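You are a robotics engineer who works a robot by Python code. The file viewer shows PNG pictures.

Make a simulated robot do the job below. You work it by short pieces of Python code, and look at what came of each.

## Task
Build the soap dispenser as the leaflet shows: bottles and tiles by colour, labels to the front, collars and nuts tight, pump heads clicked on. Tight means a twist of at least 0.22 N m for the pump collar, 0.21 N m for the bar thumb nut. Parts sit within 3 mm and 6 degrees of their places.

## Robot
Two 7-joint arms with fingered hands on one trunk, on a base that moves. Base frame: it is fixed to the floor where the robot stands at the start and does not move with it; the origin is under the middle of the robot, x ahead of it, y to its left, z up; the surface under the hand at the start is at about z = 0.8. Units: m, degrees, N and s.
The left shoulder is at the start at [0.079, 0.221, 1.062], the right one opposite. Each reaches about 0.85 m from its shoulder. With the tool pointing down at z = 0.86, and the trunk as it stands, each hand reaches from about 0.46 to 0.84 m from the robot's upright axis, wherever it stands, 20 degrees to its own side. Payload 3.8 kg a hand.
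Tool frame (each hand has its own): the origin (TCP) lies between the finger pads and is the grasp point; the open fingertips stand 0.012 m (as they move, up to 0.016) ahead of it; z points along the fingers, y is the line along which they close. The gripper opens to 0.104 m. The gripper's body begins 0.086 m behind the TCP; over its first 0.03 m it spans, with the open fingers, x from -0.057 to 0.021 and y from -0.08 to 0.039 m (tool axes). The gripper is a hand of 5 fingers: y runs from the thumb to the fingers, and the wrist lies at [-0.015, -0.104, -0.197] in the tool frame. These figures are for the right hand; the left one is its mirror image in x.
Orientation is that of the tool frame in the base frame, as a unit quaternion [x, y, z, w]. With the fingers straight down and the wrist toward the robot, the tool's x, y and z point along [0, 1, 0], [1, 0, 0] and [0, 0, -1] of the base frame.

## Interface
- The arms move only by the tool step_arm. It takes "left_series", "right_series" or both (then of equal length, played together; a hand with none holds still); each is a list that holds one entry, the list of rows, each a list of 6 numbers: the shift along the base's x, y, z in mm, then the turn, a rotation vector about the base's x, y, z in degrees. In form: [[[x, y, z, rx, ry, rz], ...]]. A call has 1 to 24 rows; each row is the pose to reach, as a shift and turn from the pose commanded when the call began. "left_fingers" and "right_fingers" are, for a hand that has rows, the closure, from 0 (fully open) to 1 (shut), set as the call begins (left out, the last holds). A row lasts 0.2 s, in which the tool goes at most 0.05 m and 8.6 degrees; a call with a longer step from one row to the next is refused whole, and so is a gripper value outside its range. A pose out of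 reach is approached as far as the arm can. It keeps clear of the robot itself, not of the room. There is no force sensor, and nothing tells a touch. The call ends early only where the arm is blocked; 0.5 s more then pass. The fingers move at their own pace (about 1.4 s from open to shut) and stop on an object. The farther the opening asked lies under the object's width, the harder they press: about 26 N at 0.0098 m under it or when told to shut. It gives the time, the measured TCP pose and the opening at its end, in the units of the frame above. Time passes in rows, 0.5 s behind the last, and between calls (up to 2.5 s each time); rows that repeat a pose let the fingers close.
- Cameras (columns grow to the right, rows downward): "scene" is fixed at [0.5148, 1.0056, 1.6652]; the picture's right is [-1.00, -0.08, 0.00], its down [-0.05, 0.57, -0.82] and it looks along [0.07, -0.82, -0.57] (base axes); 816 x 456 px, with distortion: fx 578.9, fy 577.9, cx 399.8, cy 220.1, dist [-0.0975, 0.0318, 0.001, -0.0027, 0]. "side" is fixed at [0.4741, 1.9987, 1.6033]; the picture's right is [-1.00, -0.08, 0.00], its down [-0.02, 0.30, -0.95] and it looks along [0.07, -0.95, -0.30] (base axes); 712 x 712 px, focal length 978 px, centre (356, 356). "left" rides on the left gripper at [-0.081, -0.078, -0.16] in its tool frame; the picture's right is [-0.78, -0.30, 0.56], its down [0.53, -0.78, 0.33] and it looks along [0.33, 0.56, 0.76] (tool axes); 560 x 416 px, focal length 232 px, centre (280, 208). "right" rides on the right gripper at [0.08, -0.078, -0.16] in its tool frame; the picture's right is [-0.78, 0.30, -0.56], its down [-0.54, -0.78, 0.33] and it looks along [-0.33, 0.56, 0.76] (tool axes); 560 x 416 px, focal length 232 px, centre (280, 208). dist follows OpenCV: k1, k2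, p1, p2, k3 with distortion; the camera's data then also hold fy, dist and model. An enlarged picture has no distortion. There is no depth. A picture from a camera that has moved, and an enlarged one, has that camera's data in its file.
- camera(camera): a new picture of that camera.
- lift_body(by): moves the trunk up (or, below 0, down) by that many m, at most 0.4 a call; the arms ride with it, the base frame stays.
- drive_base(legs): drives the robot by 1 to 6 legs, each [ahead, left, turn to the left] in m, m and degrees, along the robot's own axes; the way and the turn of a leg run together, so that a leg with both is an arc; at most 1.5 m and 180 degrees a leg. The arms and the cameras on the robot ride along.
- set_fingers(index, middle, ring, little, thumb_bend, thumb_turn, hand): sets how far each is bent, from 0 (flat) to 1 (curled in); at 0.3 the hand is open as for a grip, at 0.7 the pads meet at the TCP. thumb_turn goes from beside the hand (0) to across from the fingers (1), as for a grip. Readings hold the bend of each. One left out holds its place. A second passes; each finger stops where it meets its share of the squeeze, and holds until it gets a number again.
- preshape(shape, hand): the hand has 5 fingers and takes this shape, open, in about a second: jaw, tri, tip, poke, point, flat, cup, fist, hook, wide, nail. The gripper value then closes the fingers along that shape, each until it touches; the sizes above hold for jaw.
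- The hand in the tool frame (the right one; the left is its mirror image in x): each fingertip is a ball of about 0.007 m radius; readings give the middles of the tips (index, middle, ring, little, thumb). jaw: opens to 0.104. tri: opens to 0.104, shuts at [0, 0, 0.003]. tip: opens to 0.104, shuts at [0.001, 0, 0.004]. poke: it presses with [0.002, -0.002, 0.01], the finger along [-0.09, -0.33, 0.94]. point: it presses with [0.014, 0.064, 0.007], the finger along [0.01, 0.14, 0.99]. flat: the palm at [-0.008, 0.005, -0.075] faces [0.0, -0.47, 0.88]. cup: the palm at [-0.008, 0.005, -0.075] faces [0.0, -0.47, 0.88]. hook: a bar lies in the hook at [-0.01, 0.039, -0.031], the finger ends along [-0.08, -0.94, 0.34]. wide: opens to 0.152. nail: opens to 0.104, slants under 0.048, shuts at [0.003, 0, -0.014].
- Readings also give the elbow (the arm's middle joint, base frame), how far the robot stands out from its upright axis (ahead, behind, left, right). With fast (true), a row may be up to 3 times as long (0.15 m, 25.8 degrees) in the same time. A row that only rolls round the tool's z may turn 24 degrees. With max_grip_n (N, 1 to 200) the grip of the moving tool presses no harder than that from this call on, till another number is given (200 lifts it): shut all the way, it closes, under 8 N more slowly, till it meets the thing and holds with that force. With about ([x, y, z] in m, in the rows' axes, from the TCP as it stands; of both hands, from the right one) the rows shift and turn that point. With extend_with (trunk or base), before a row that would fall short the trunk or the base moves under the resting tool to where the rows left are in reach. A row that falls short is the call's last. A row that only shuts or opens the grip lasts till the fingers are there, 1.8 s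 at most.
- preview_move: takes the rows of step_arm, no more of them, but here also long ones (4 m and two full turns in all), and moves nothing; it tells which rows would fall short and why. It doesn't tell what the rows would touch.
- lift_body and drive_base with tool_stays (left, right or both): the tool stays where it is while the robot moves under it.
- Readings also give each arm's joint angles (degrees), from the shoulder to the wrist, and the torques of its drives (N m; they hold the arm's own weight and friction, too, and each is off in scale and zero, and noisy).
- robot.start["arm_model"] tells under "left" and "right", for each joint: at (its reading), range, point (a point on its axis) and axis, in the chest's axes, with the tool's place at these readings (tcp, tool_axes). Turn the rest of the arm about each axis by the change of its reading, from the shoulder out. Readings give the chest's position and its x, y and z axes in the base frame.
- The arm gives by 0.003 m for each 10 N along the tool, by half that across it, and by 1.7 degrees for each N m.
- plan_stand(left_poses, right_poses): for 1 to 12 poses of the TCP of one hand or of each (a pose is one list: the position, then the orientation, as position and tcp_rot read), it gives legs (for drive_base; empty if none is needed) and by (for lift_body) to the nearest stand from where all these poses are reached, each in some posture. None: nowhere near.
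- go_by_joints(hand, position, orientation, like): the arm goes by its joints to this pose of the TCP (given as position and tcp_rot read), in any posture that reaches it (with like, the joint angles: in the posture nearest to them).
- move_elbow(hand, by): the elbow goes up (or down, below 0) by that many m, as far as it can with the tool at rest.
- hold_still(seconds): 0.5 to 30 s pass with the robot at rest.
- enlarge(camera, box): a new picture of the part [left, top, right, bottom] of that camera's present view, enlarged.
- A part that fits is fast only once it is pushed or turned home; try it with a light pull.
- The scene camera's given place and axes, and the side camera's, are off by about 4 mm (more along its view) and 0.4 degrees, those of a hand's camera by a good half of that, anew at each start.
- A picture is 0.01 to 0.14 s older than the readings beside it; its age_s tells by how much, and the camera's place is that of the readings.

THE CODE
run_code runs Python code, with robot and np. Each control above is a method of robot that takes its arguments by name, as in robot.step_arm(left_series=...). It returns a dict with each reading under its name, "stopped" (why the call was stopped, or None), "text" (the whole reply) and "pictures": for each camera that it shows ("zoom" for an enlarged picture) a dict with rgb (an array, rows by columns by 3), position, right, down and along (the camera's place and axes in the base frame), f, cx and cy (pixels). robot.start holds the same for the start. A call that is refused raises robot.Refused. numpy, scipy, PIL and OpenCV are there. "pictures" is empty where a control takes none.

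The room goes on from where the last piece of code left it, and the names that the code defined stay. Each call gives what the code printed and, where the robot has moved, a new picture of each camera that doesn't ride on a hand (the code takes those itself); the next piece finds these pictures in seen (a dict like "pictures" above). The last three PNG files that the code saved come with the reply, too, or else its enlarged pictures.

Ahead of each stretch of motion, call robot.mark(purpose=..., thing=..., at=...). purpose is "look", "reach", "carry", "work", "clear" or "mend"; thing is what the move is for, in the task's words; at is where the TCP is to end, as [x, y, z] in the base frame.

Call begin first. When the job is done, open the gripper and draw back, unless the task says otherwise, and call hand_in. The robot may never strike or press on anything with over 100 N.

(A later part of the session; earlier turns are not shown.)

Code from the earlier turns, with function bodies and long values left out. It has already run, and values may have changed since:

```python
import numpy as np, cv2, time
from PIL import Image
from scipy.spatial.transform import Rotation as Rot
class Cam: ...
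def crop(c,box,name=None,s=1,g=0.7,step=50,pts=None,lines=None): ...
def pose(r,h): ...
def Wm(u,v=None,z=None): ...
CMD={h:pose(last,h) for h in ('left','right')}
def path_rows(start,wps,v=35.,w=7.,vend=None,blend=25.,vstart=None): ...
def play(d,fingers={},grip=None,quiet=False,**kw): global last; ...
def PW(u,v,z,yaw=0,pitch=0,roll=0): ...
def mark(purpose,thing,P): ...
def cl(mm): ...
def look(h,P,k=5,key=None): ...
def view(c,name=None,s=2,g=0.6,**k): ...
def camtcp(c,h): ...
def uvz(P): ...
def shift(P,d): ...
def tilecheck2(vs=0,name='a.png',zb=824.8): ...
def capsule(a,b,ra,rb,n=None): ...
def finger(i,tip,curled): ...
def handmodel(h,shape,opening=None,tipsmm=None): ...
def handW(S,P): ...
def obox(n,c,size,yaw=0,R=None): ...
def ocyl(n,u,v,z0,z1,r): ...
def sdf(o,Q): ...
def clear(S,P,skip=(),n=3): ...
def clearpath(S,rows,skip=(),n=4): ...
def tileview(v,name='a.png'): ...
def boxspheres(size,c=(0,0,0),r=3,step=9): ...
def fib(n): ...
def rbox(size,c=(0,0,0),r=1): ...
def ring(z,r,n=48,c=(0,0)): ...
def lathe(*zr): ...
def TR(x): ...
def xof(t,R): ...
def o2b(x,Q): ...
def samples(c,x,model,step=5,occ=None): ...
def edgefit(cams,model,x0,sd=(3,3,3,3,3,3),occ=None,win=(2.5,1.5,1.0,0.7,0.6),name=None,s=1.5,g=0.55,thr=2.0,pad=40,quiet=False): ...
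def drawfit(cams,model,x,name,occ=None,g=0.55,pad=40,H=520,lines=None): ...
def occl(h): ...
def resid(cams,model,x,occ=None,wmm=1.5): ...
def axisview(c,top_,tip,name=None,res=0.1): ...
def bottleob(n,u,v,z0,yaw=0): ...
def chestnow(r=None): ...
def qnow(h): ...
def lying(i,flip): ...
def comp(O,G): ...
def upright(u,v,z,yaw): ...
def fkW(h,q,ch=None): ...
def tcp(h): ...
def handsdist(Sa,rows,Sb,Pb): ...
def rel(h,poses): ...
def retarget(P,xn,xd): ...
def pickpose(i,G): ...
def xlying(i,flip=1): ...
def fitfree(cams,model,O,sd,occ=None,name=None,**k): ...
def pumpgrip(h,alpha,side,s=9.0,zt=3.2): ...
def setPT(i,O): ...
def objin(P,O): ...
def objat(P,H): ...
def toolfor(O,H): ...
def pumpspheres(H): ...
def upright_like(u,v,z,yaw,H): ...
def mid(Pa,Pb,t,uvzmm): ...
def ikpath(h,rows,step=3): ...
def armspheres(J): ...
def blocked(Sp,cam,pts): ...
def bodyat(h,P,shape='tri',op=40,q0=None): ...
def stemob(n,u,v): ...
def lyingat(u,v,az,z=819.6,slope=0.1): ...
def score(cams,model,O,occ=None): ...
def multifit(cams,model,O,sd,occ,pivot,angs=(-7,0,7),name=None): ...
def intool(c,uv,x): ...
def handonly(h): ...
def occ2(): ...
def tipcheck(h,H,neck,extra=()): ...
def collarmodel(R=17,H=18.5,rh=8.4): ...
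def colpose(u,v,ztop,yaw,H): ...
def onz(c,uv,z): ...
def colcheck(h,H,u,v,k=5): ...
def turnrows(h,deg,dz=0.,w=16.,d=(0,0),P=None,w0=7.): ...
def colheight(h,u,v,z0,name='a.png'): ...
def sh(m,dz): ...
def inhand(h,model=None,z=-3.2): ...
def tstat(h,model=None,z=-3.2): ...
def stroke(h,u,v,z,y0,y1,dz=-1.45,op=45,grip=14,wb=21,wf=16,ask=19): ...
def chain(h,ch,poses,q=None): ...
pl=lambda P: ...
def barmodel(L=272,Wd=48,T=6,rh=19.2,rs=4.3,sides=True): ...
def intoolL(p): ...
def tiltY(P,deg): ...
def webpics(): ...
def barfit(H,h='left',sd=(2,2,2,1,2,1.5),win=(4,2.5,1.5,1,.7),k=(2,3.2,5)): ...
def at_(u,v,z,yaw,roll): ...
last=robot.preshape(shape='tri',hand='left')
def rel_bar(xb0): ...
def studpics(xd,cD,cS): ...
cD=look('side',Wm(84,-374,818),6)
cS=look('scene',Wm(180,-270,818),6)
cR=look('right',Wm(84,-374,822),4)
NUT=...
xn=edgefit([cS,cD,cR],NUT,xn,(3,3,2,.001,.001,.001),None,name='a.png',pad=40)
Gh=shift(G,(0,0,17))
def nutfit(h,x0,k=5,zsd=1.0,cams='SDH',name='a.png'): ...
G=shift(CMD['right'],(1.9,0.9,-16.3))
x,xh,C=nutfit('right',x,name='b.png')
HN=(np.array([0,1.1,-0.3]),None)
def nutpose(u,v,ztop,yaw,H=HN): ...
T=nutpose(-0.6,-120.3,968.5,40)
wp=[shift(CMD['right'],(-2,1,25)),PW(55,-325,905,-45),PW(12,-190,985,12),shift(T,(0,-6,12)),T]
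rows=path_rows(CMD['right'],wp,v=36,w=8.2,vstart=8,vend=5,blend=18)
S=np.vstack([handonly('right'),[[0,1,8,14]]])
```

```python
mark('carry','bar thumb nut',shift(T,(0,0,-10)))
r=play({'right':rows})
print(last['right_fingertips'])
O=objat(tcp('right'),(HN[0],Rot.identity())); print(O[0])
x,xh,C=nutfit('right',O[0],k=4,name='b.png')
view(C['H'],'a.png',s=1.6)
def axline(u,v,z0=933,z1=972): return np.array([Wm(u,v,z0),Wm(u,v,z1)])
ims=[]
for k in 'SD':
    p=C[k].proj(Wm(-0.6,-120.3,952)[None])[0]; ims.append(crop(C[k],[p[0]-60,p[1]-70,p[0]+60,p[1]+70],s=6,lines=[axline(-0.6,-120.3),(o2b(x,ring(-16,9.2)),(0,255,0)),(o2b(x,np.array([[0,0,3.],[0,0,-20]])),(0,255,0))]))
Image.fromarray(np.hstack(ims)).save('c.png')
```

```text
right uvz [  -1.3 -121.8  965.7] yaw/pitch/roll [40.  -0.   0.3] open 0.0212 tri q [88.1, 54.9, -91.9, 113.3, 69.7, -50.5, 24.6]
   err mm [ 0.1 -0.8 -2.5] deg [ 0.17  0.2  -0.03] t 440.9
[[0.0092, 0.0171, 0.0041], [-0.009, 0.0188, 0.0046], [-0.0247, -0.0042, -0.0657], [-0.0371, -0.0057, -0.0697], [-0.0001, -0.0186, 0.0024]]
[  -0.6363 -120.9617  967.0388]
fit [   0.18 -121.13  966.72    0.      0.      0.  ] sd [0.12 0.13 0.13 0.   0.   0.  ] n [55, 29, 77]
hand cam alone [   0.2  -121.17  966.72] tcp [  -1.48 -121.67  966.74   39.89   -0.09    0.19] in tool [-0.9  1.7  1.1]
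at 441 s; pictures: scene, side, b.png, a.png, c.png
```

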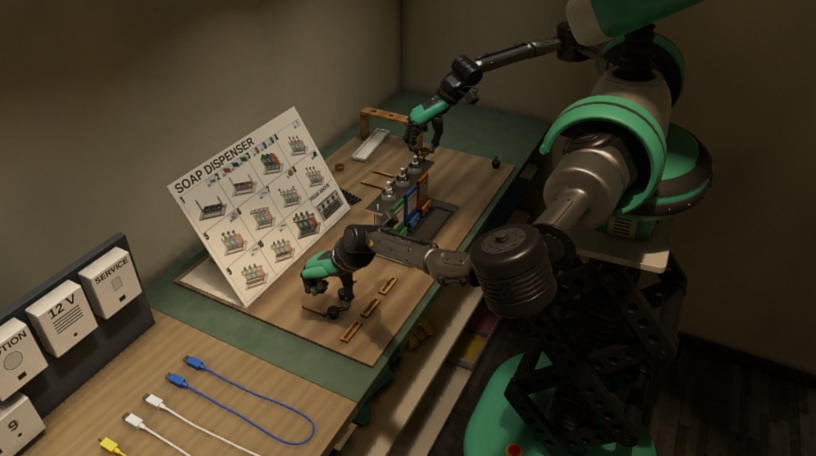

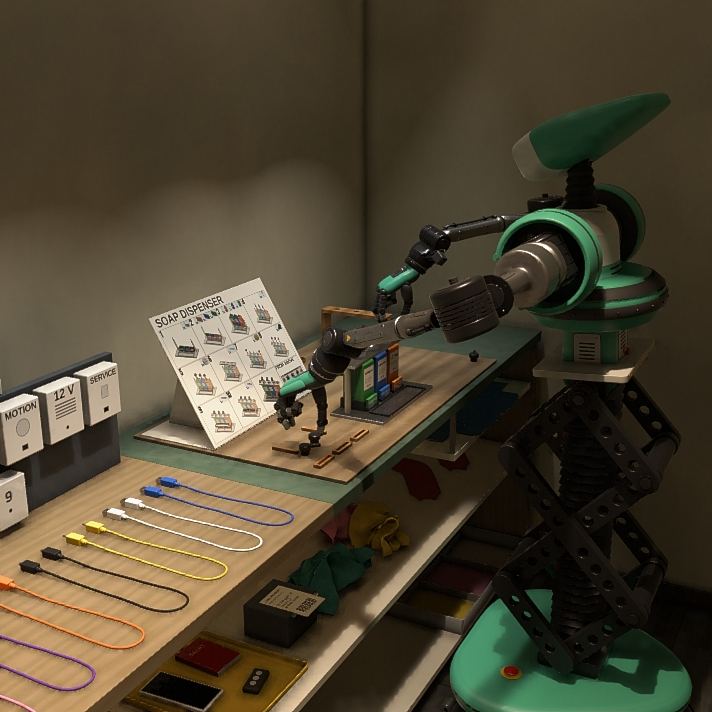

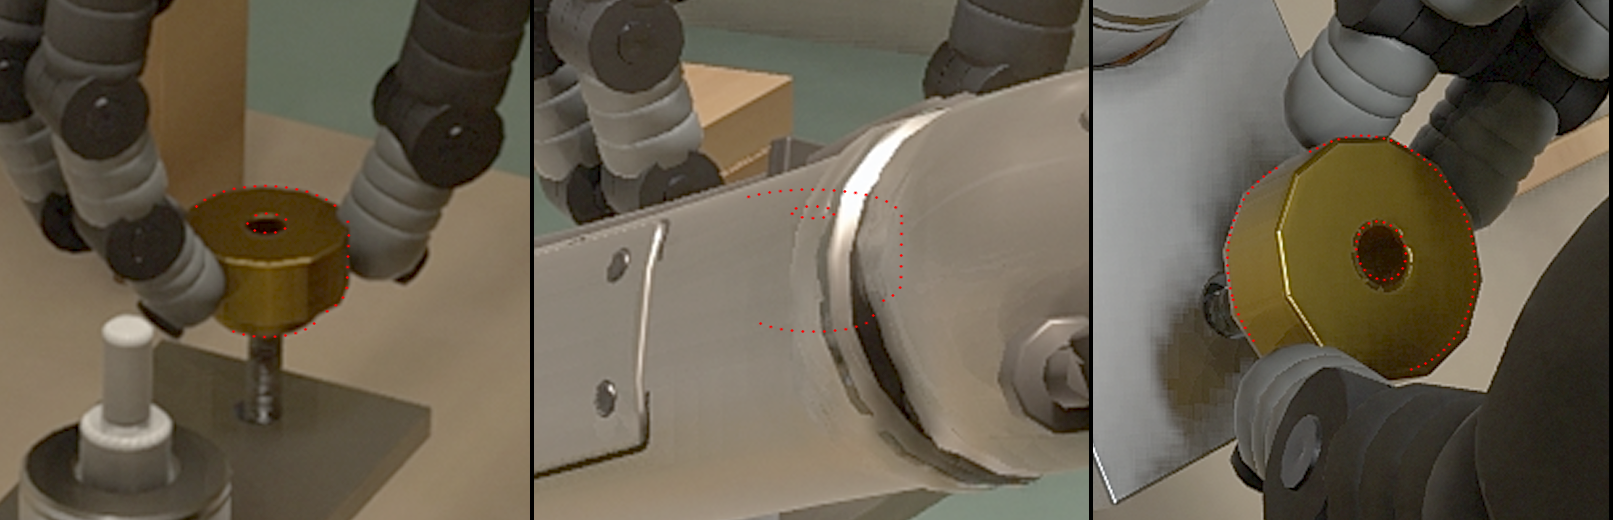

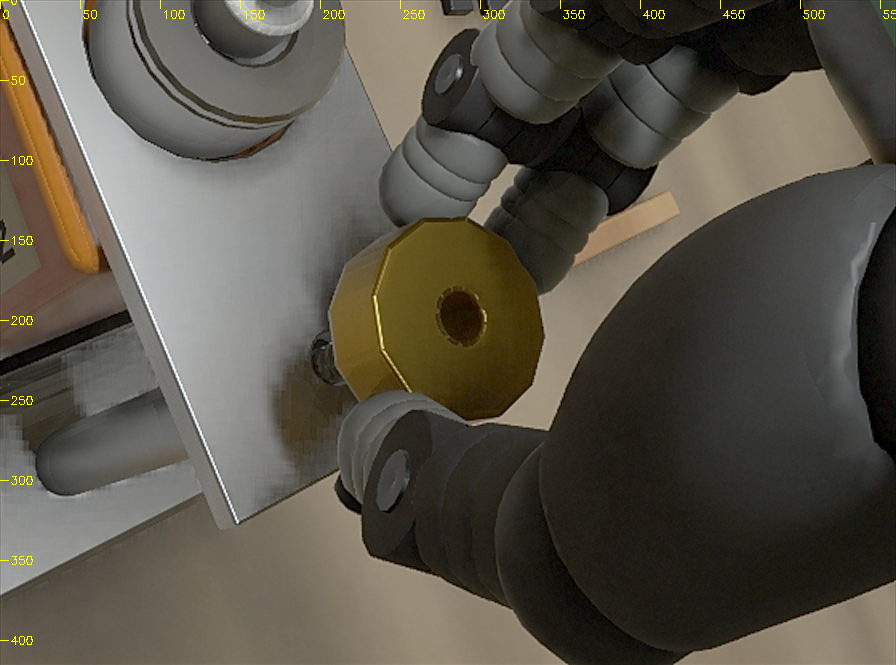

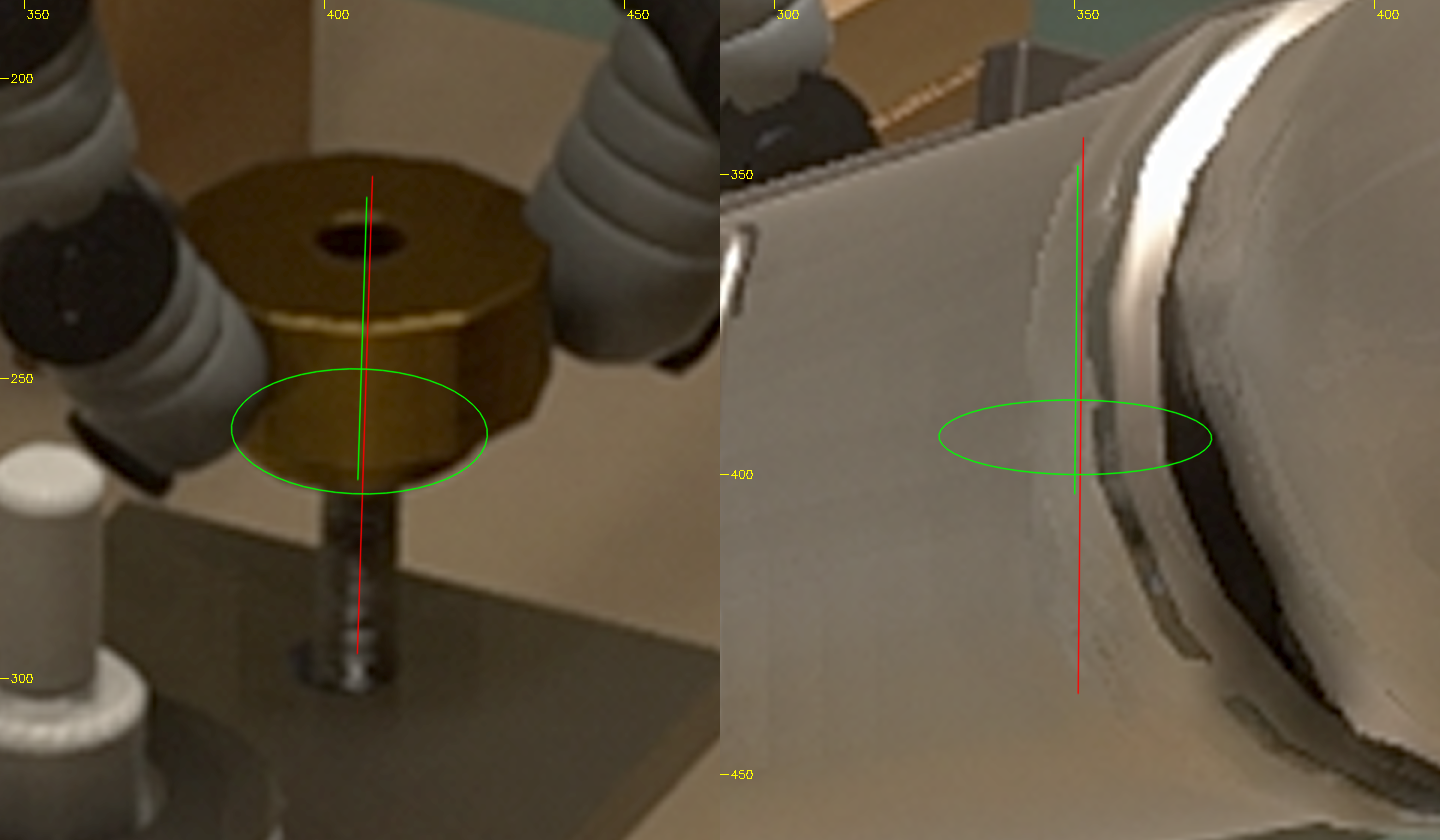

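```python
def nutrel(h,v0,u0=-0.6,x0=None):
    Pt=tcp(h); O=objat(Pt,(HN[0],Rot.identity())); oc=occl(h)
    cH=look(h,Wm(u0,v0,935),3); cS=look('scene',Wm(u0,v0,950),6)
    xh=edgefit([cH],NUT,np.r_[O[0],0,0,0],(3,3,.5,.001,.001,.001),oc,quiet=True,win=(3,2,1,.7))
    L=[np.array([Wm(u0+7*np.cos(a),v0+7*np.sin(a),z) for a in np.linspace(0,2*np.pi,33)]) for z in (814.5,870)]+[np.array([Wm(u0+3*np.cos(a),v0+3*np.sin(a),933) for a in np.linspace(0,2*np.pi,33)]),axline(u0,v0,814.5,975)]
    G=[(o2b(xh,ring(0,3.3)),(0,255,0)),(o2b(xh,np.array([[0,0,3.],[0,0,-16]])),(0,255,0))]
    pts=cH.proj(np.array([Wm(u0,v0,814),Wm(u0,v0,975)])); lo=pts.min(0)-50; hi=pts.max(0)+60
    crop(cH,[lo[0],lo[1],hi[0],hi[1]],'a.png',s=min(5,1800/(hi[0]-lo[0])),lines=L+G)
    p=cS.proj(Wm(u0,v0,950)[None])[0]; crop(cS,[p[0]-70,p[1]-70,p[0]+70,p[1]+60],'b.png',s=6,lines=[axline(u0,v0)]+G)
    print('tcp',uvz(Pt),'nut by hand cam',np.round(xh[:3],2),'by pose',np.round(O[0],2)); return xh,cH,cS
xh,cH,cS=nutrel('right',-120.3)
```

```text
tcp [  -1.48 -121.67  966.74   39.89   -0.09    0.19] nut by hand cam [  -0.42 -121.27  967.53] by pose [  -0.64 -120.96  967.04]
at 441 s; pictures: a.png, b.png
```

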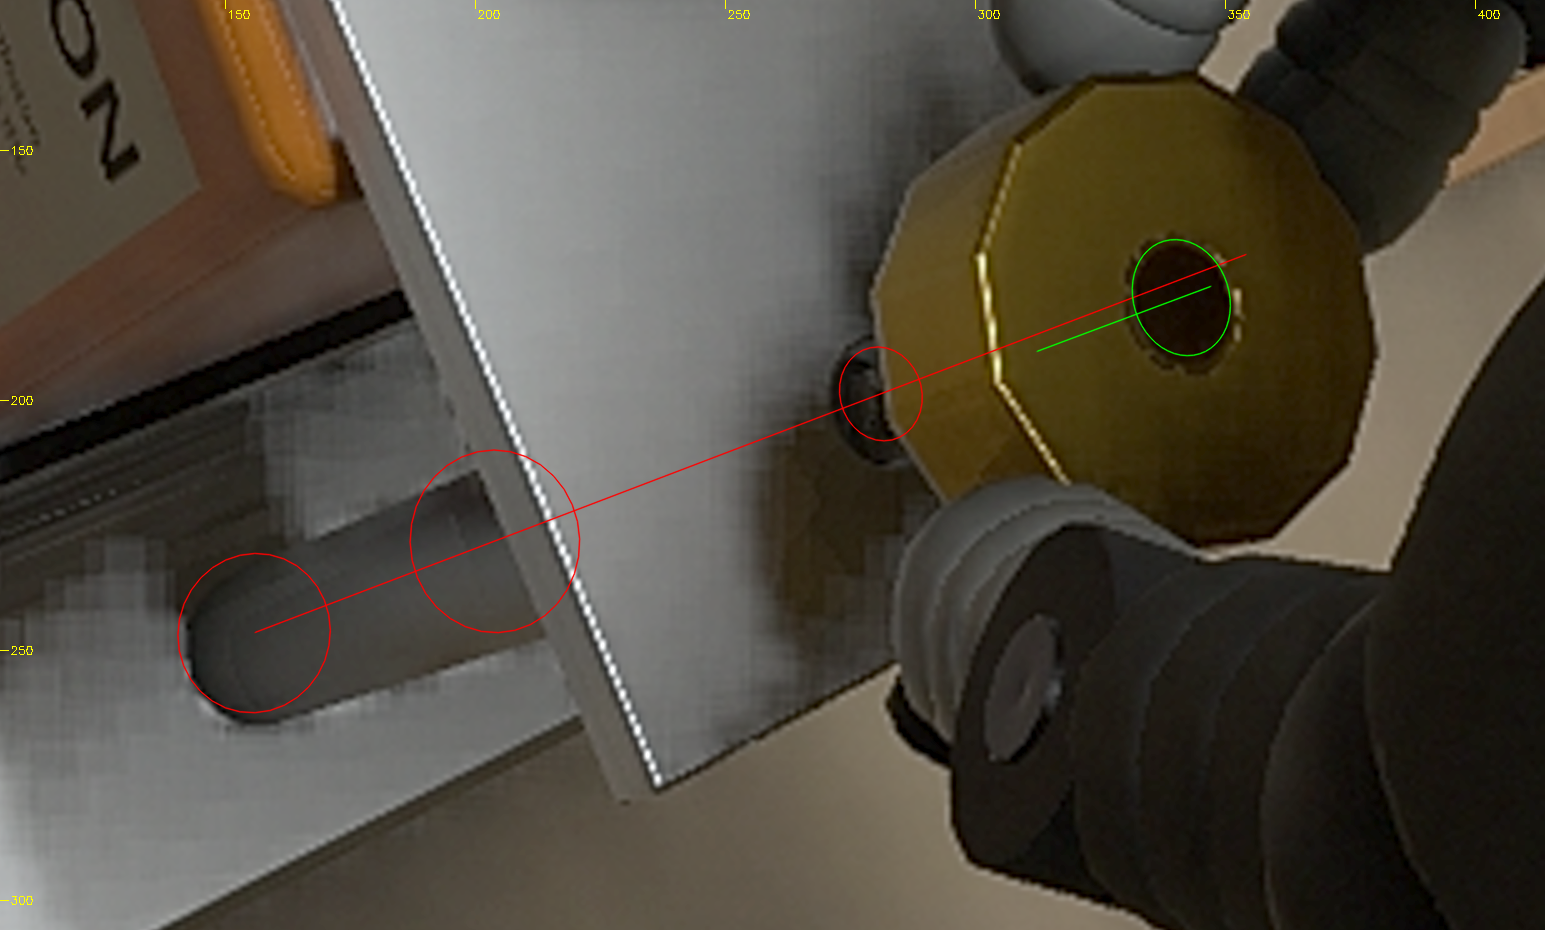

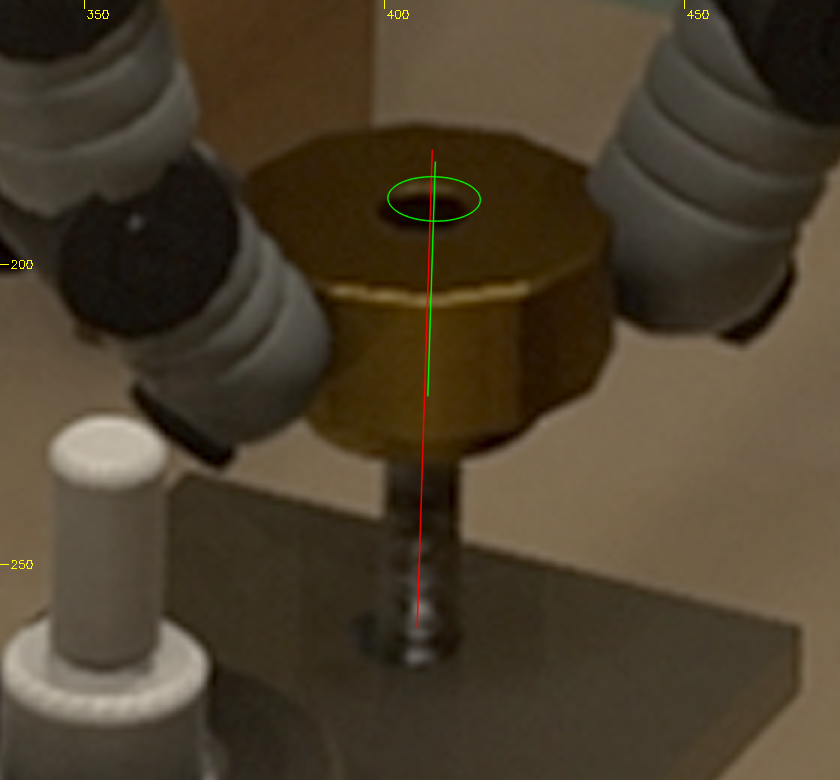

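```python
P=shift(CMD['right'],(-0.5,0.1,0)); print(last['right_joint torques'])
r=play({'right':[shift(P,(0,0,-d)) for d in (2,4,5.5,7)]})
print(last['right_joint torques'],last['right_fingertips'])
def nutz(h,v0,u0=-0.6,z0=None,name='c.png'):
    Pt=tcp(h); O=objat(Pt,(HN[0],Rot.identity())); oc=occl(h); z0=z0 or O[0][2]
    cS=look('scene',Wm(u0,v0,950),6); cH=look(h,Wm(u0,v0,z0),4)
    x=edgefit([cS],NUT,(u0,v0,z0,0,0,0),(1,.001,3,.001,.001,.001),oc,quiet=True,win=(3,2,1,.7))
    xh=edgefit([cH],NUT,(u0,v0,x[2],0,0,0),(3,3,.001,.001,.001,.001),oc,quiet=True,win=(3,2,1,.7))
    drawfit([cS],NUT,x,'t1.png',oc,0.55,70); drawfit([cH],NUT,xh,'t2.png',oc,0.55,70)
    Image.fromarray(np.hstack([np.array(Image.open('t1.png')),np.array(Image.open('t2.png'))])).save(name)
    import os; os.remove('t1.png'); os.remove('t2.png')
    print('tcp',uvz(Pt),'nut top (scene)',np.round(x[:3],2),'hand cam',np.round(xh[:2],2)); return x,xh
x,xh=nutz('right',-121.3)
```

```text
[11.02, 0.06, 7.54, 3.22, -0.19, 0.64, 0.37]
right uvz [  -0.6 -120.9  962.4] yaw/pitch/roll [39.8  0.   0.2] open 0.0216 tri q [87.5, 55.2, -92.1, 113.4, 68.9, -50.0, 24.9]
   err mm [ 1.4 -0.   1.2] deg [ 0.14  0.08 -0.19] t 442.0
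[10.8, 0.41, 7.06, 3.41, -0.09, 0.48, 0.36] [[0.0079, 0.0185, 0.0045], [-0.009, 0.0188, 0.0046], [-0.0247, -0.0042, -0.0657], [-0.0371, -0.0057, -0.0697], [-0.0001, -0.0186, 0.0024]]
tcp [  -1.28 -121.31  962.87   39.83    0.04    0.15] nut top (scene) [  -1.   -121.3   962.52] hand cam [   0.07 -121.39]
at 442 s; pictures: scene, side, c.png
```

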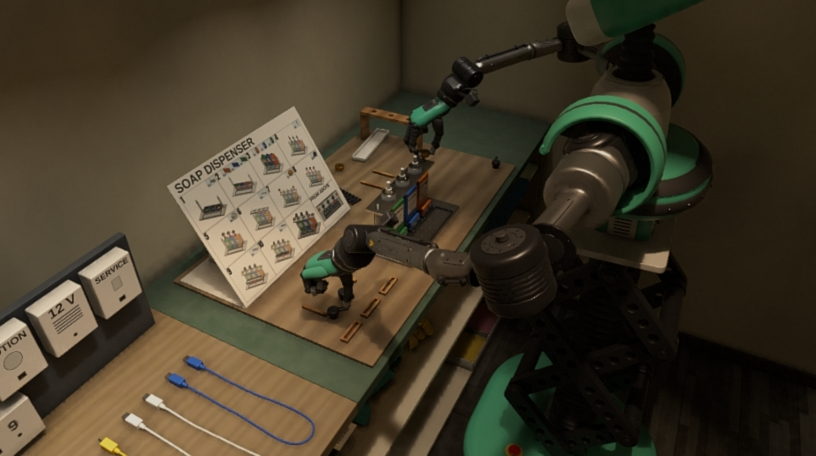

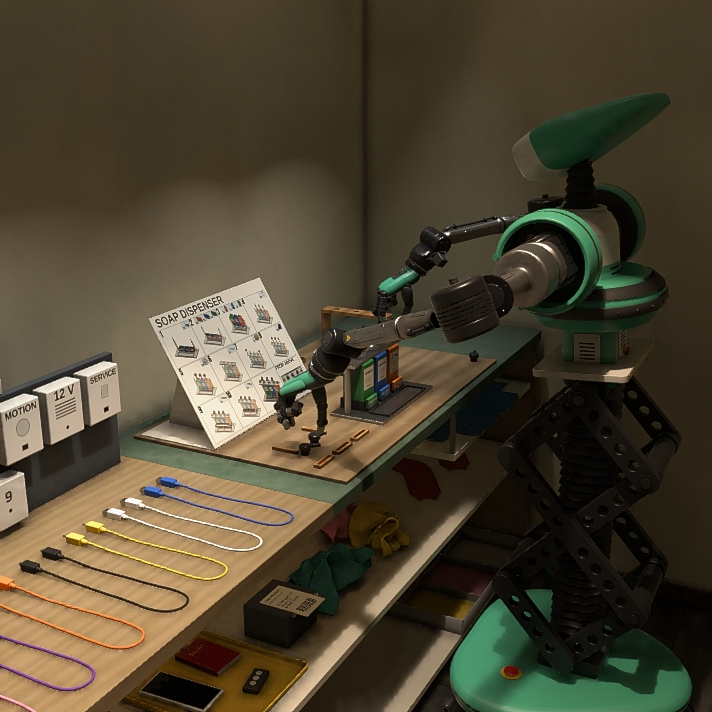

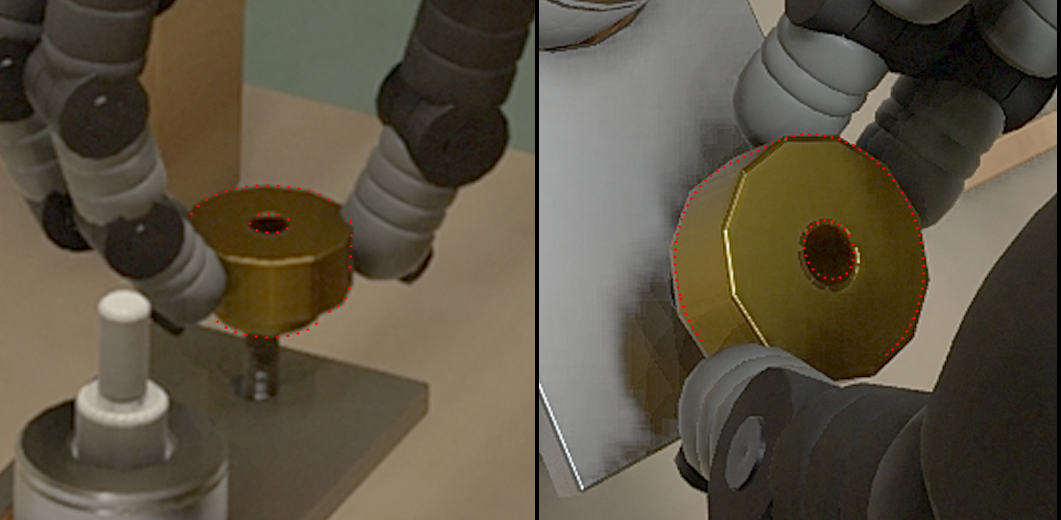

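```python
P=shift(CMD['right'],(0.3,0,0))
r=play({'right':[shift(P,(0,0,-d)) for d in (1.3,2.6)]})
print(last['right_joint torques'],last['right_fingertips'])
x,xh=nutz('right',-121.3)
```

```text
right uvz [  -2.5 -120.9  960.4] yaw/pitch/roll [39.8 -0.   0.3] open 0.0227 tri q [87.3, 55.0, -92.2, 113.2, 68.7, -49.8, 24.9]
   err mm [-0.8  0.   1.8] deg [ 0.17  0.2  -0.19] t 442.8
[10.85, -0.67, 7.65, 2.83, -0.15, 0.62, 0.33] [[0.0079, 0.0185, 0.0045], [-0.009, 0.0188, 0.0046], [-0.0247, -0.0042, -0.0657], [-0.0371, -0.0057, -0.0697], [-0.0002, -0.0185, 0.002]]
tcp [  -2.13 -121.13  960.94   39.83   -0.06    0.19] nut top (scene) [  -0.74 -121.3   960.16] hand cam [   0.76 -121.23]
at 443 s; pictures: scene, side, c.png
```

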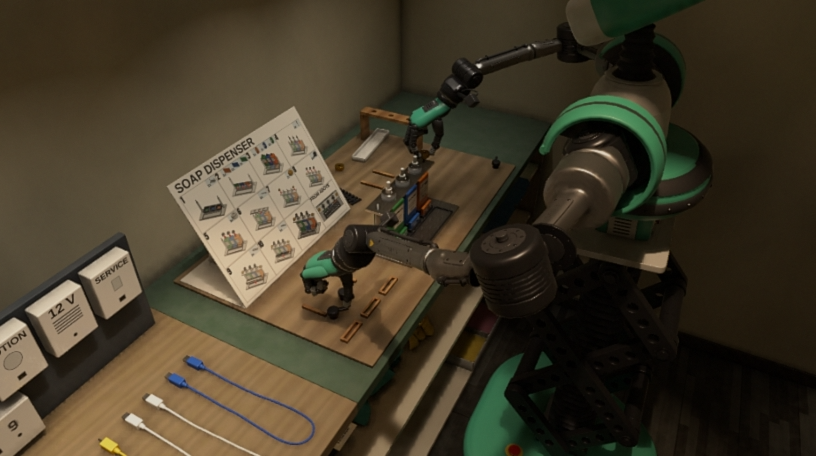

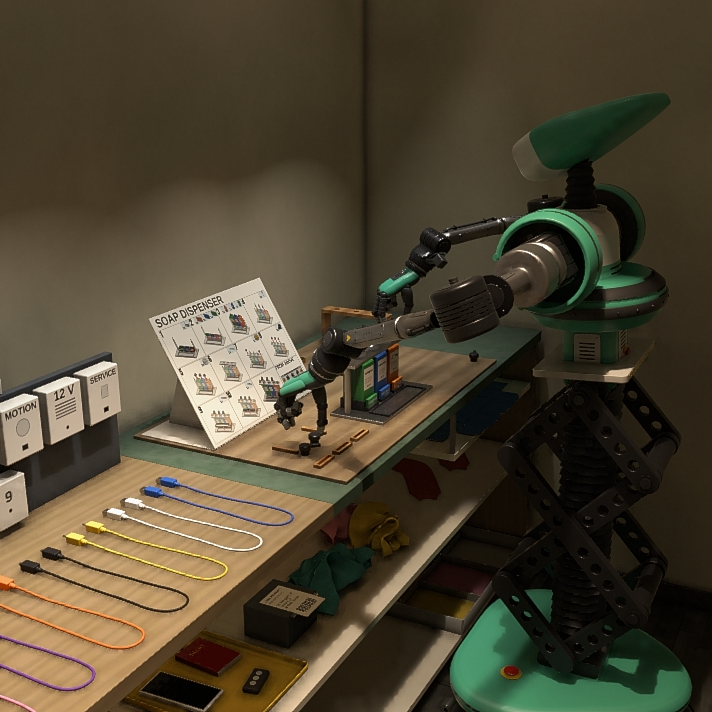

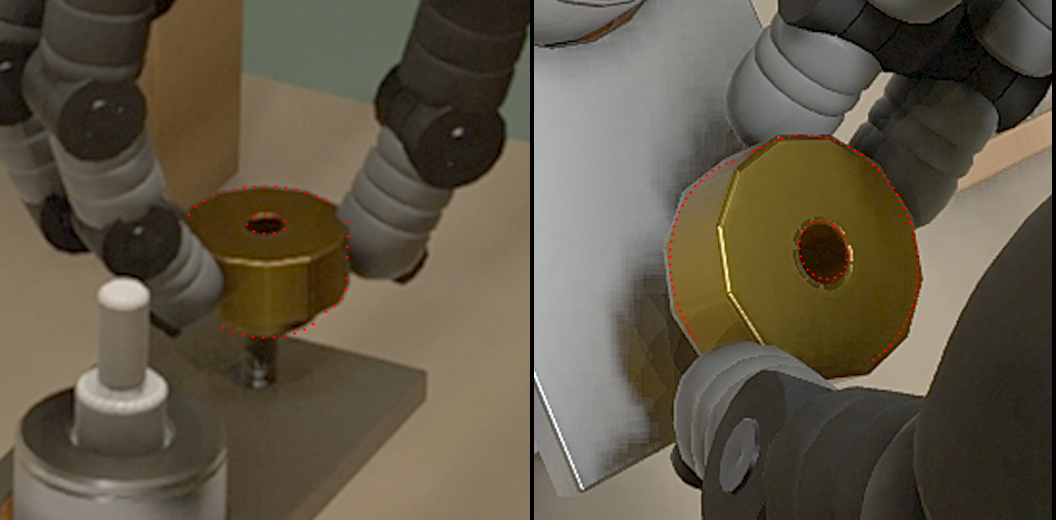

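```python
P=CMD['right']
r=play({'right':[shift(P,(0,0,-d)) for d in (1.5,3,4.5)]})
print(last['right_joint torques'],last['right_fingertips'])
x,xh=nutz('right',-121.3)
```

```text
right uvz [  -2.1 -121.6  956.2] yaw/pitch/roll [39.8  0.   0.2] open 0.0201 tri q [86.8, 55.1, -92.4, 113.2, 68.1, -49.4, 25.1]
   err mm [-0.5 -0.7  2.1] deg [ 0.14  0.08 -0.19] t 443.9
[10.77, 0.22, 7.35, 3.66, -0.01, 0.39, 0.33] [[0.0097, 0.0175, 0.0037], [-0.0083, 0.0183, 0.0052], [-0.0253, -0.0051, -0.0659], [-0.0371, -0.0057, -0.0697], [-0.001, -0.0182, 0.0031]]
tcp [  -2.34 -121.24  956.06   39.79   -0.01    0.18] nut top (scene) [  -0.9  -121.3   955.64] hand cam [  -1.02 -120.62]
at 444 s; pictures: scene, side, c.png
```

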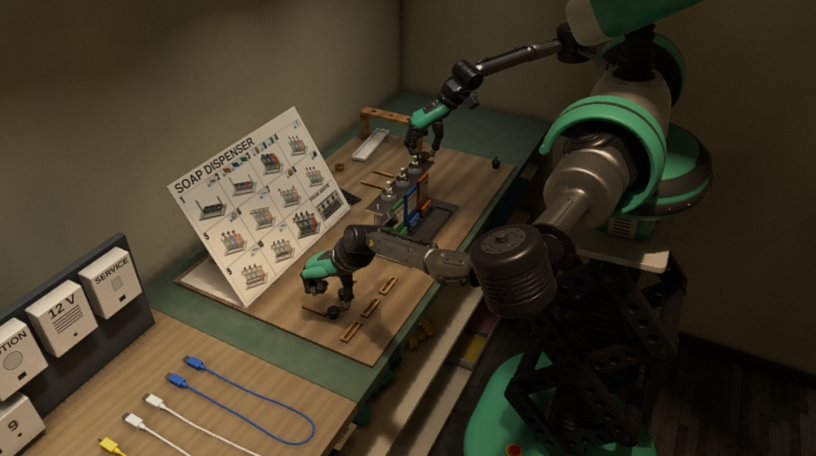

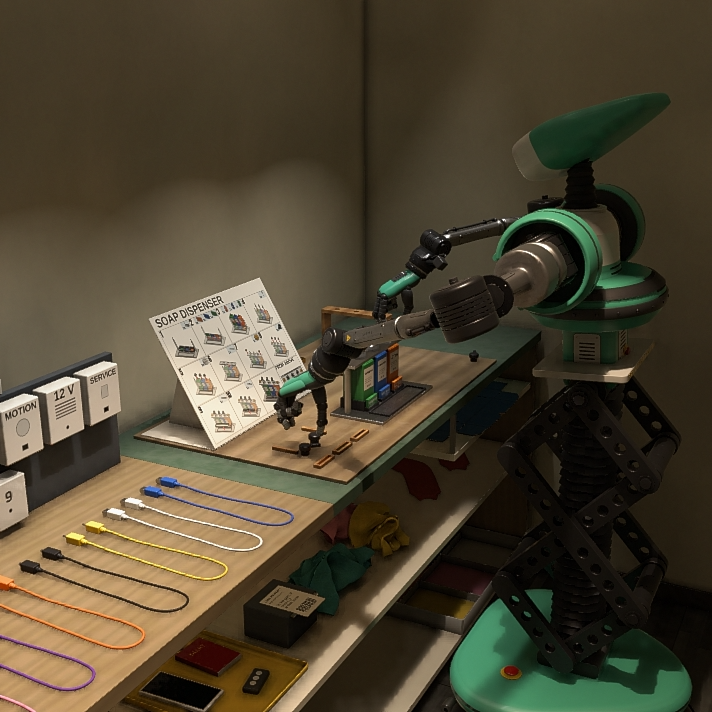

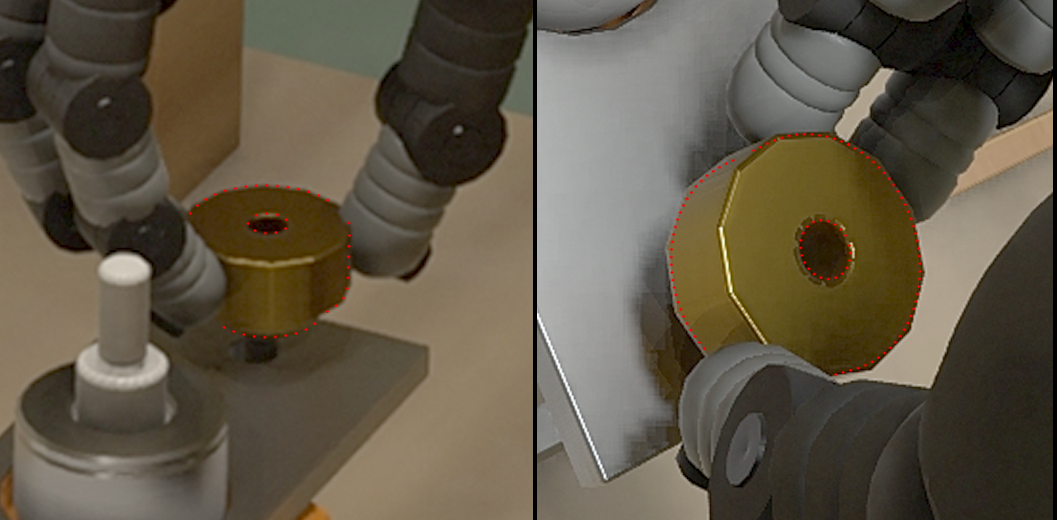

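```python
P=CMD['right']
r=play({'right':[shift(P,(0.2,0,-d)) for d in (1.7,3.5)]})
print(last['right_joint torques'],last['right_fingertips'])
x,xh=nutz('right',-121.3)
```

```text
right uvz [  -1.5 -121.3  952.3] yaw/pitch/roll [39.8  0.   0.2] open 0.0216 tri q [86.4, 54.8, -92.5, 112.9, 67.7, -49.0, 25.2]
   err mm [-0.1 -0.4  1.7] deg [ 0.14  0.08 -0.19] t 444.8
[10.09, -0.21, 6.43, 3.06, -0.07, 0.29, 0.29] [[0.0097, 0.0175, 0.0037], [-0.0082, 0.0178, 0.0039], [-0.0251, -0.0053, -0.063], [-0.038, -0.0058, -0.0698], [0.0001, -0.0182, 0.003]]
tcp [  -1.94 -121.02  952.58   39.82    0.01    0.15] nut top (scene) [  -0.38 -121.3   952.39] hand cam [   0.29 -120.01]
at 445 s; pictures: scene, side, c.png
```

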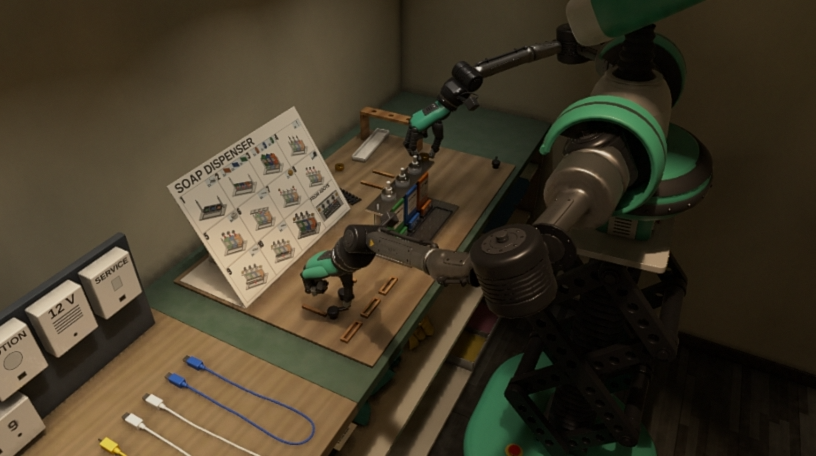

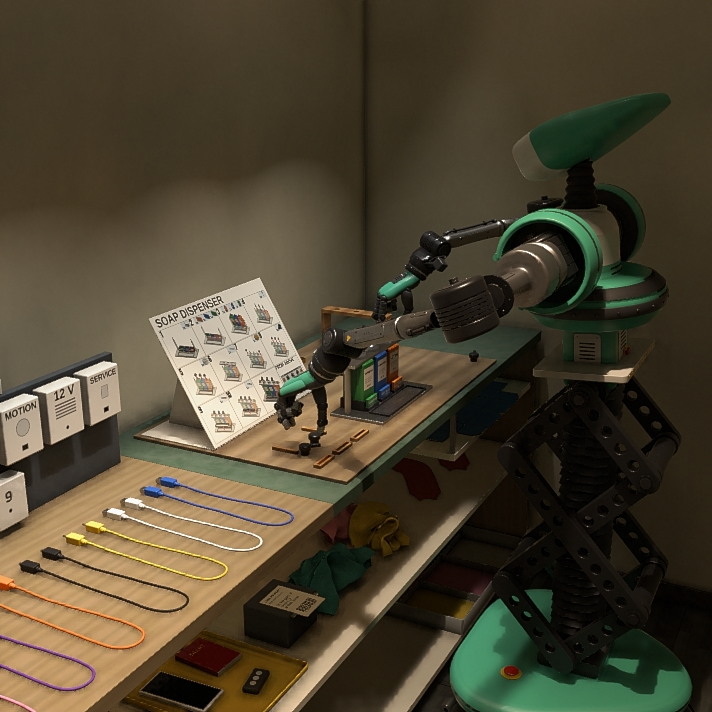

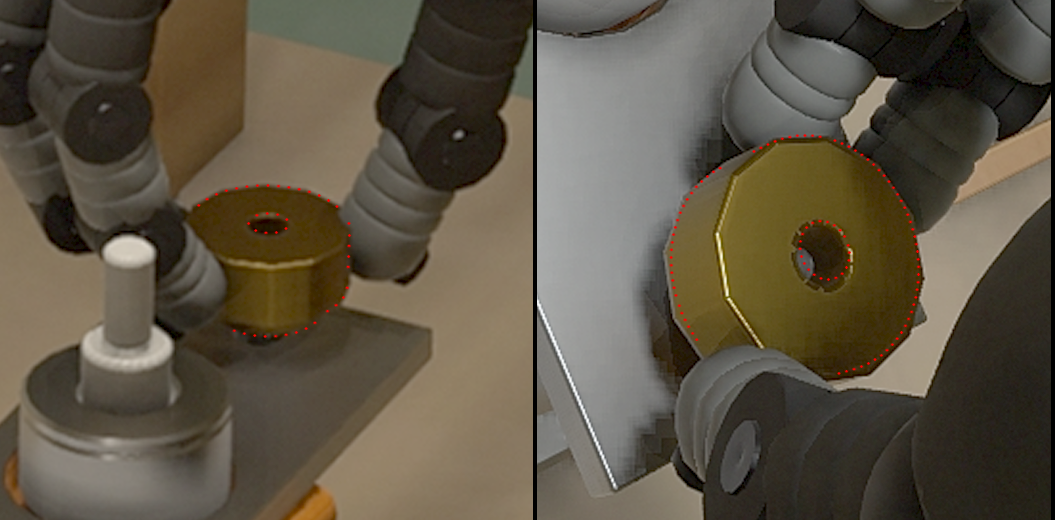

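```python
rows=turnrows('right',-92,-0.8,w=15,d=(0.4,1.2))
print(robot.preview_move(right_series=[rel('right',rows)])['text'][:150]); ikpath('right',rows,2)
Sl=handonly('left'); print(handsdist(handonly('right'),rows,Sl,CMD['left']))
mark('work','bar thumb nut',rows[-1])
r=play({'right':rows})
print(last['right_joint torques'],last['right_fingertips'])
x,xh=nutz('right',-121.3)
```

```text
every row is in reach
right fingertips at the last pose, as now bent (base frame): [[0.573, -0.297, 0.947], [0.556, -0.301, 0.947], [0.535, -0.284, 1.
ik margin/elbow z 30/1174 26/1161 24/1167 15/1206 17/1236 [ 100.   26. -107.  103.   63.  -98.  130.]
255.7
right uvz [  -1.4 -119.9  951.4] yaw/pitch/roll [-52.5   0.2   0.1] open 0.0229 tri q [84.1, 28.5, -89.7, 103.3, 49.6, -109.5, 122.8]
   err mm [-0.3 -0.2  1.6] deg [-0.14 -0.21 -0.46] t 447.0
[11.22, -0.55, 4.74, 2.66, -0.04, -0.44, 0.27] [[0.0097, 0.0175, 0.0037], [-0.0092, 0.0165, 0.0041], [-0.0246, -0.0053, -0.0643], [-0.0374, -0.0052, -0.0701], [0.0, -0.0183, 0.0022]]
tcp [  -1.12 -119.82  951.67  -52.41    0.22    0.04] nut top (scene) [  -0.4  -121.3   952.31] hand cam [  -0.17 -121.49]
at 447 s; pictures: scene, side, c.png
```

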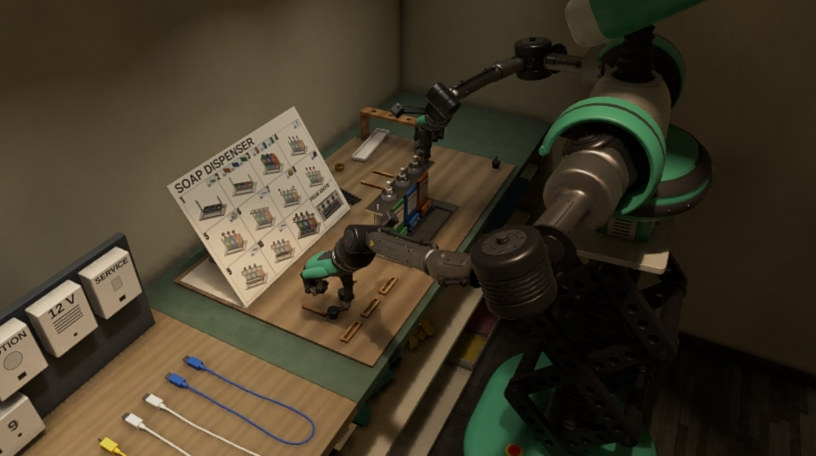

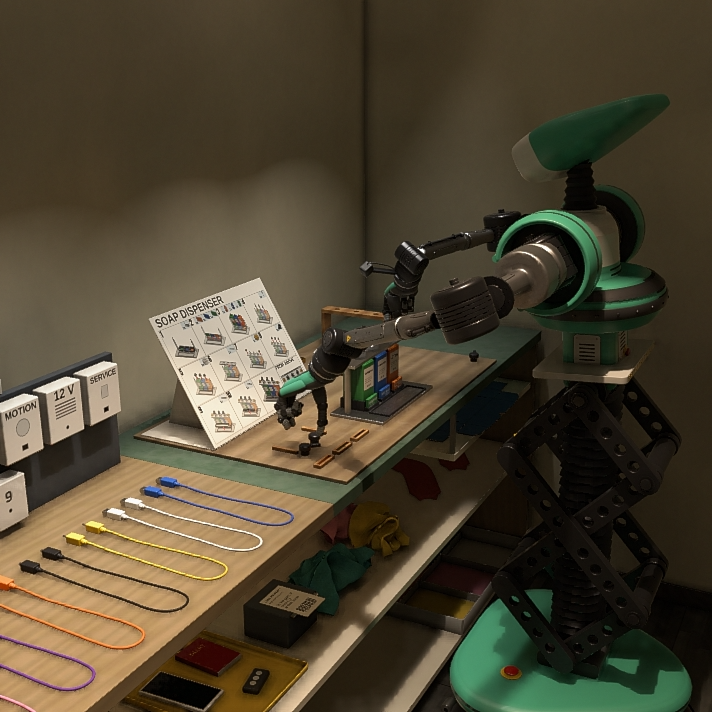

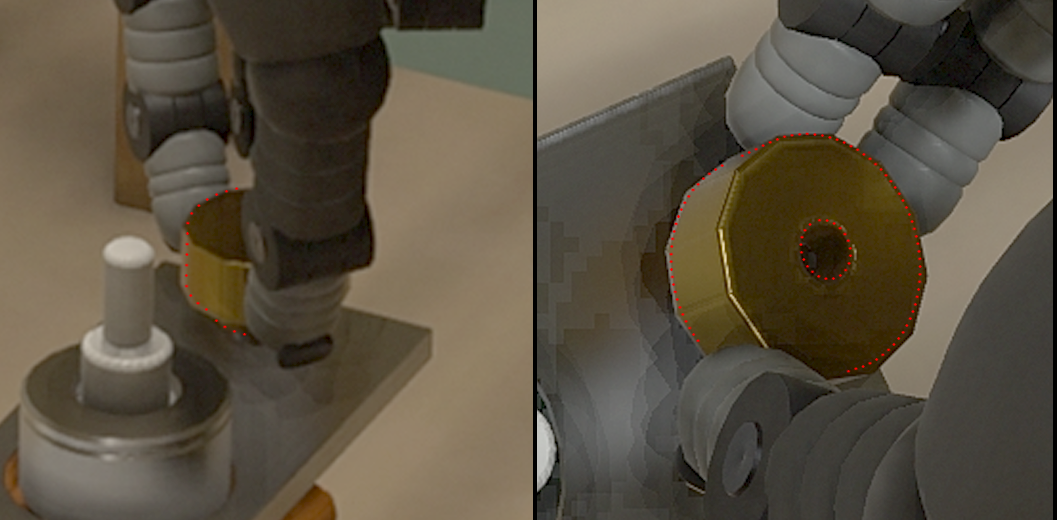

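```python
def nstroke(h,u,v,z,y0,y1,dz=-0.3,op=33,grip=12,ask=15,wb=21,wf=19,off=(0,1.1,0)):
    c=uvz(CMD[h]); a=uvz(nutpose(u,v,z,y0,(np.array(off),None))); b=uvz(nutpose(u,v,z,y1,(np.array(off),None)))
    rows=[CMD[h]]+turnrows(h,(y0-c[3])%360,a[2]-c[2],w=wb,d=a[:2]-c[:2],w0=10)
    r=play({h:rows},{h:cl(op)},quiet=True)
    if r['stopped']: return r
    rows=[CMD[h]]*2+turnrows(h,y1-y0,dz,w=wf,d=b[:2]-a[:2],w0=9)
    r=play({h:rows},{h:cl(ask)},grip=grip,quiet=True)
    print('t %.1f'%r['t'],uvz(pose(r,h)),'open %.1f'%(r[h+'_opening']*1000),'T',r[h+'_joint torques'][4:]); return r
zz=950.5
for i in range(3):
    r=nstroke('right',-0.5,-120.6,zz,42,-53); zz-=0.27
    if r['stopped']: break
x,xh=nutz('right',-121.3)
```

```text
t 453.1 [  -1.1  -118.67  950.38  -53.14    0.01    0.11] open 20.8 T [-0.27, -0.76, 0.23]
t 458.9 [  -1.4  -119.23  949.48  -53.27   -0.11    0.01] open 19.7 T [-0.04, -0.43, 0.3]
t 464.6 [  -2.   -119.37  949.48  -53.27    0.11   -0.01] open 21.6 T [-0.01, -0.51, 0.27]
tcp [  -1.44 -119.69  949.84  -53.32    0.08   -0.06] nut top (scene) [   0.21 -121.3   950.95] hand cam [  -0.34 -121.89]
at 465 s; pictures: scene, side, c.png
```

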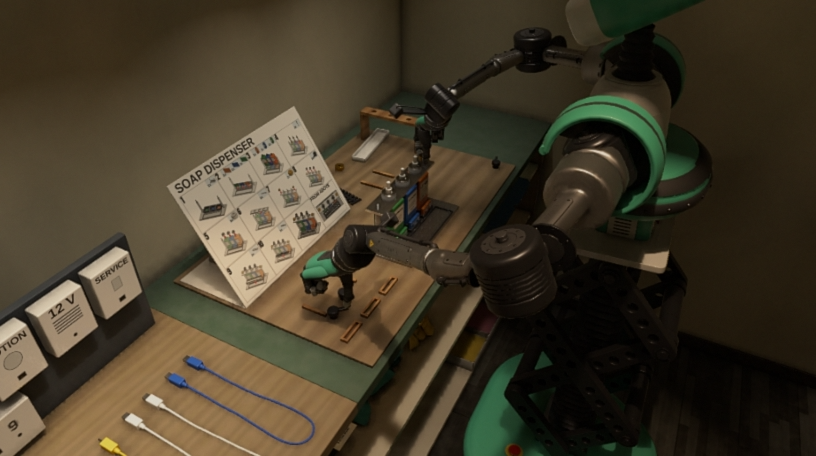

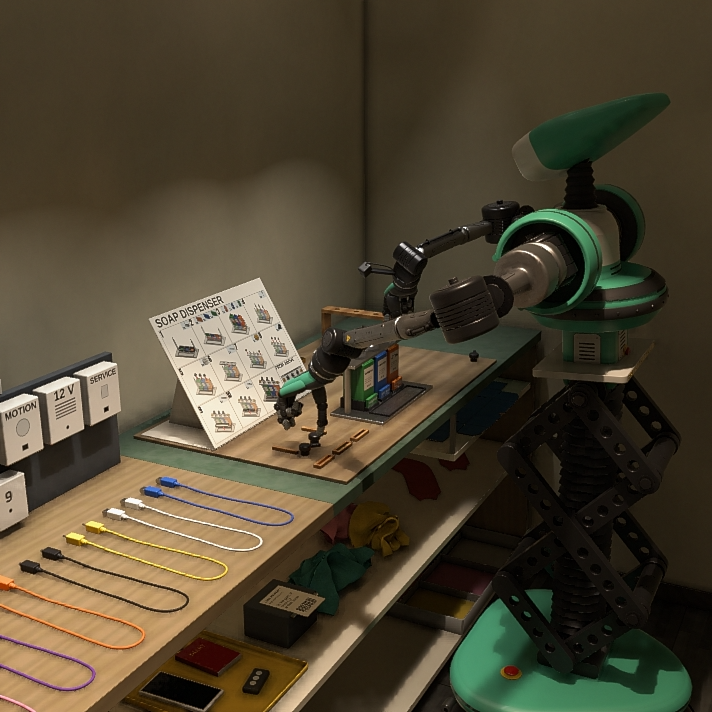

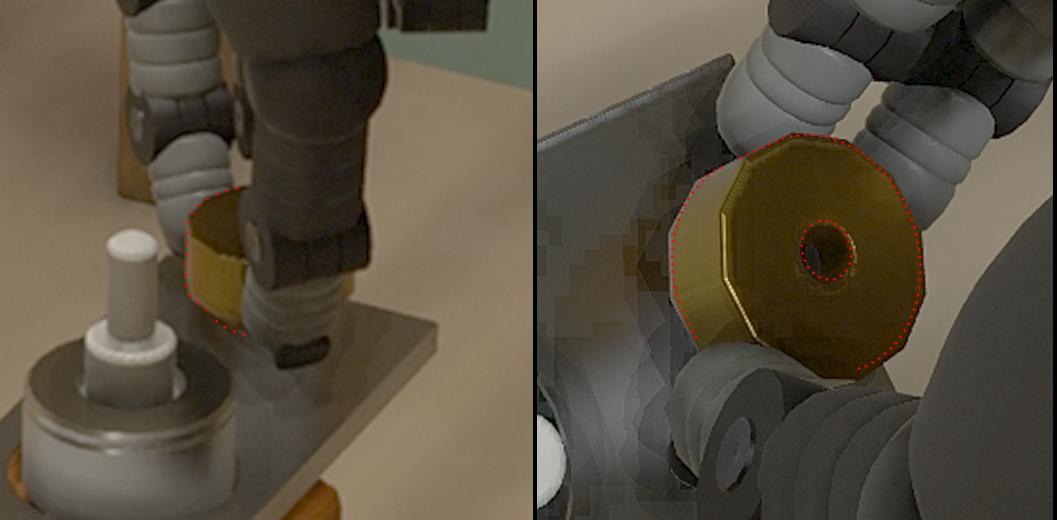

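```python
def nutheight(h,v0,u0=-0.6,z0=951):
    cS=look('scene',Wm(u0,v0,950),6)
    x=edgefit([cS],NUT,(u0,v0,z0,0,0,0),(1,.001,3,.001,.001,.001),occl(h),quiet=True,win=(2,1,.7)); return x,cS
def nstroke(h,u,v,z,y0,y1,dz=-0.3,op=33,grip=12,ask=15,wb=21,wf=19,off=(0,1.1,0),vs=-121.3,zstop=None):
    c=uvz(CMD[h]); a=uvz(nutpose(u,v,z,y0,(np.array(off),None))); b=uvz(nutpose(u,v,z,y1,(np.array(off),None)))
    if abs(y0-c[3])>1:
        rows=[CMD[h]]+turnrows(h,(y0-c[3])%360,a[2]-c[2],w=wb,d=a[:2]-c[:2],w0=10)
        r=play({h:rows},{h:cl(op)},quiet=True)
        if r['stopped']: return r
    x,cS=nutheight(h,vs); print('  nut z %.2f u %.2f'%(x[2],x[0]),'tcp',uvz(pose(last,h))[:3],end=' | '); globals()['cS']=cS; globals()['xnut']=x
    if zstop and x[2]<zstop: print(); return None
    rows=[CMD[h]]*2+turnrows(h,y1-y0,dz,w=wf,d=b[:2]-a[:2],w0=9)
    r=play({h:rows},{h:cl(ask)},grip=grip,quiet=True)
    print('t %.1f'%r['t'],uvz(pose(r,h))[:4],'open %.1f'%(r[h+'_opening']*1000),'T',r[h+'_joint torques'][4:]); return r
for i in range(4):
    r=nstroke('right',-0.3,-121,zz,42,-53); zz-=0.3
    if r is None or r['stopped'] or r['right_joint torques'][6]>0.38: break
drawfit([cS],NUT,xnut,'a.png',None,0.55,70); print(zz,np.round(np.degrees(qnow('right'))))
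```

```text
nut z 951.32 u -0.47 tcp [  -1.26 -122.42  948.98] | t 470.3 [  -1.56 -120.16  948.78  -52.68] open 20.0 T [-0.27, -0.28, 0.29]
  nut z 951.07 u -0.58 tcp [  -0.95 -121.1   948.58] | t 476.2 [  -1.1  -120.73  948.08  -52.91] open 18.9 T [-0.02, -0.17, 0.25]
  nut z 950.87 u -0.56 tcp [  -1.64 -120.74  947.98] | t 481.9 [  -1.02 -120.15  948.28  -53.03] open 17.7 T [-0.08, -0.8, 0.26]
  nut z 950.66 u -0.63 tcp [  -1.12 -120.95  950.28] | t 487.6 [  -0.11 -119.99  947.58  -53.14] open 19.4 T [-0.2, -0.41, 0.31]
948.4900000000002 [  91.   28.  -98.  103.   56. -105.  127.]
at 488 s; pictures: scene, side, a.png
```

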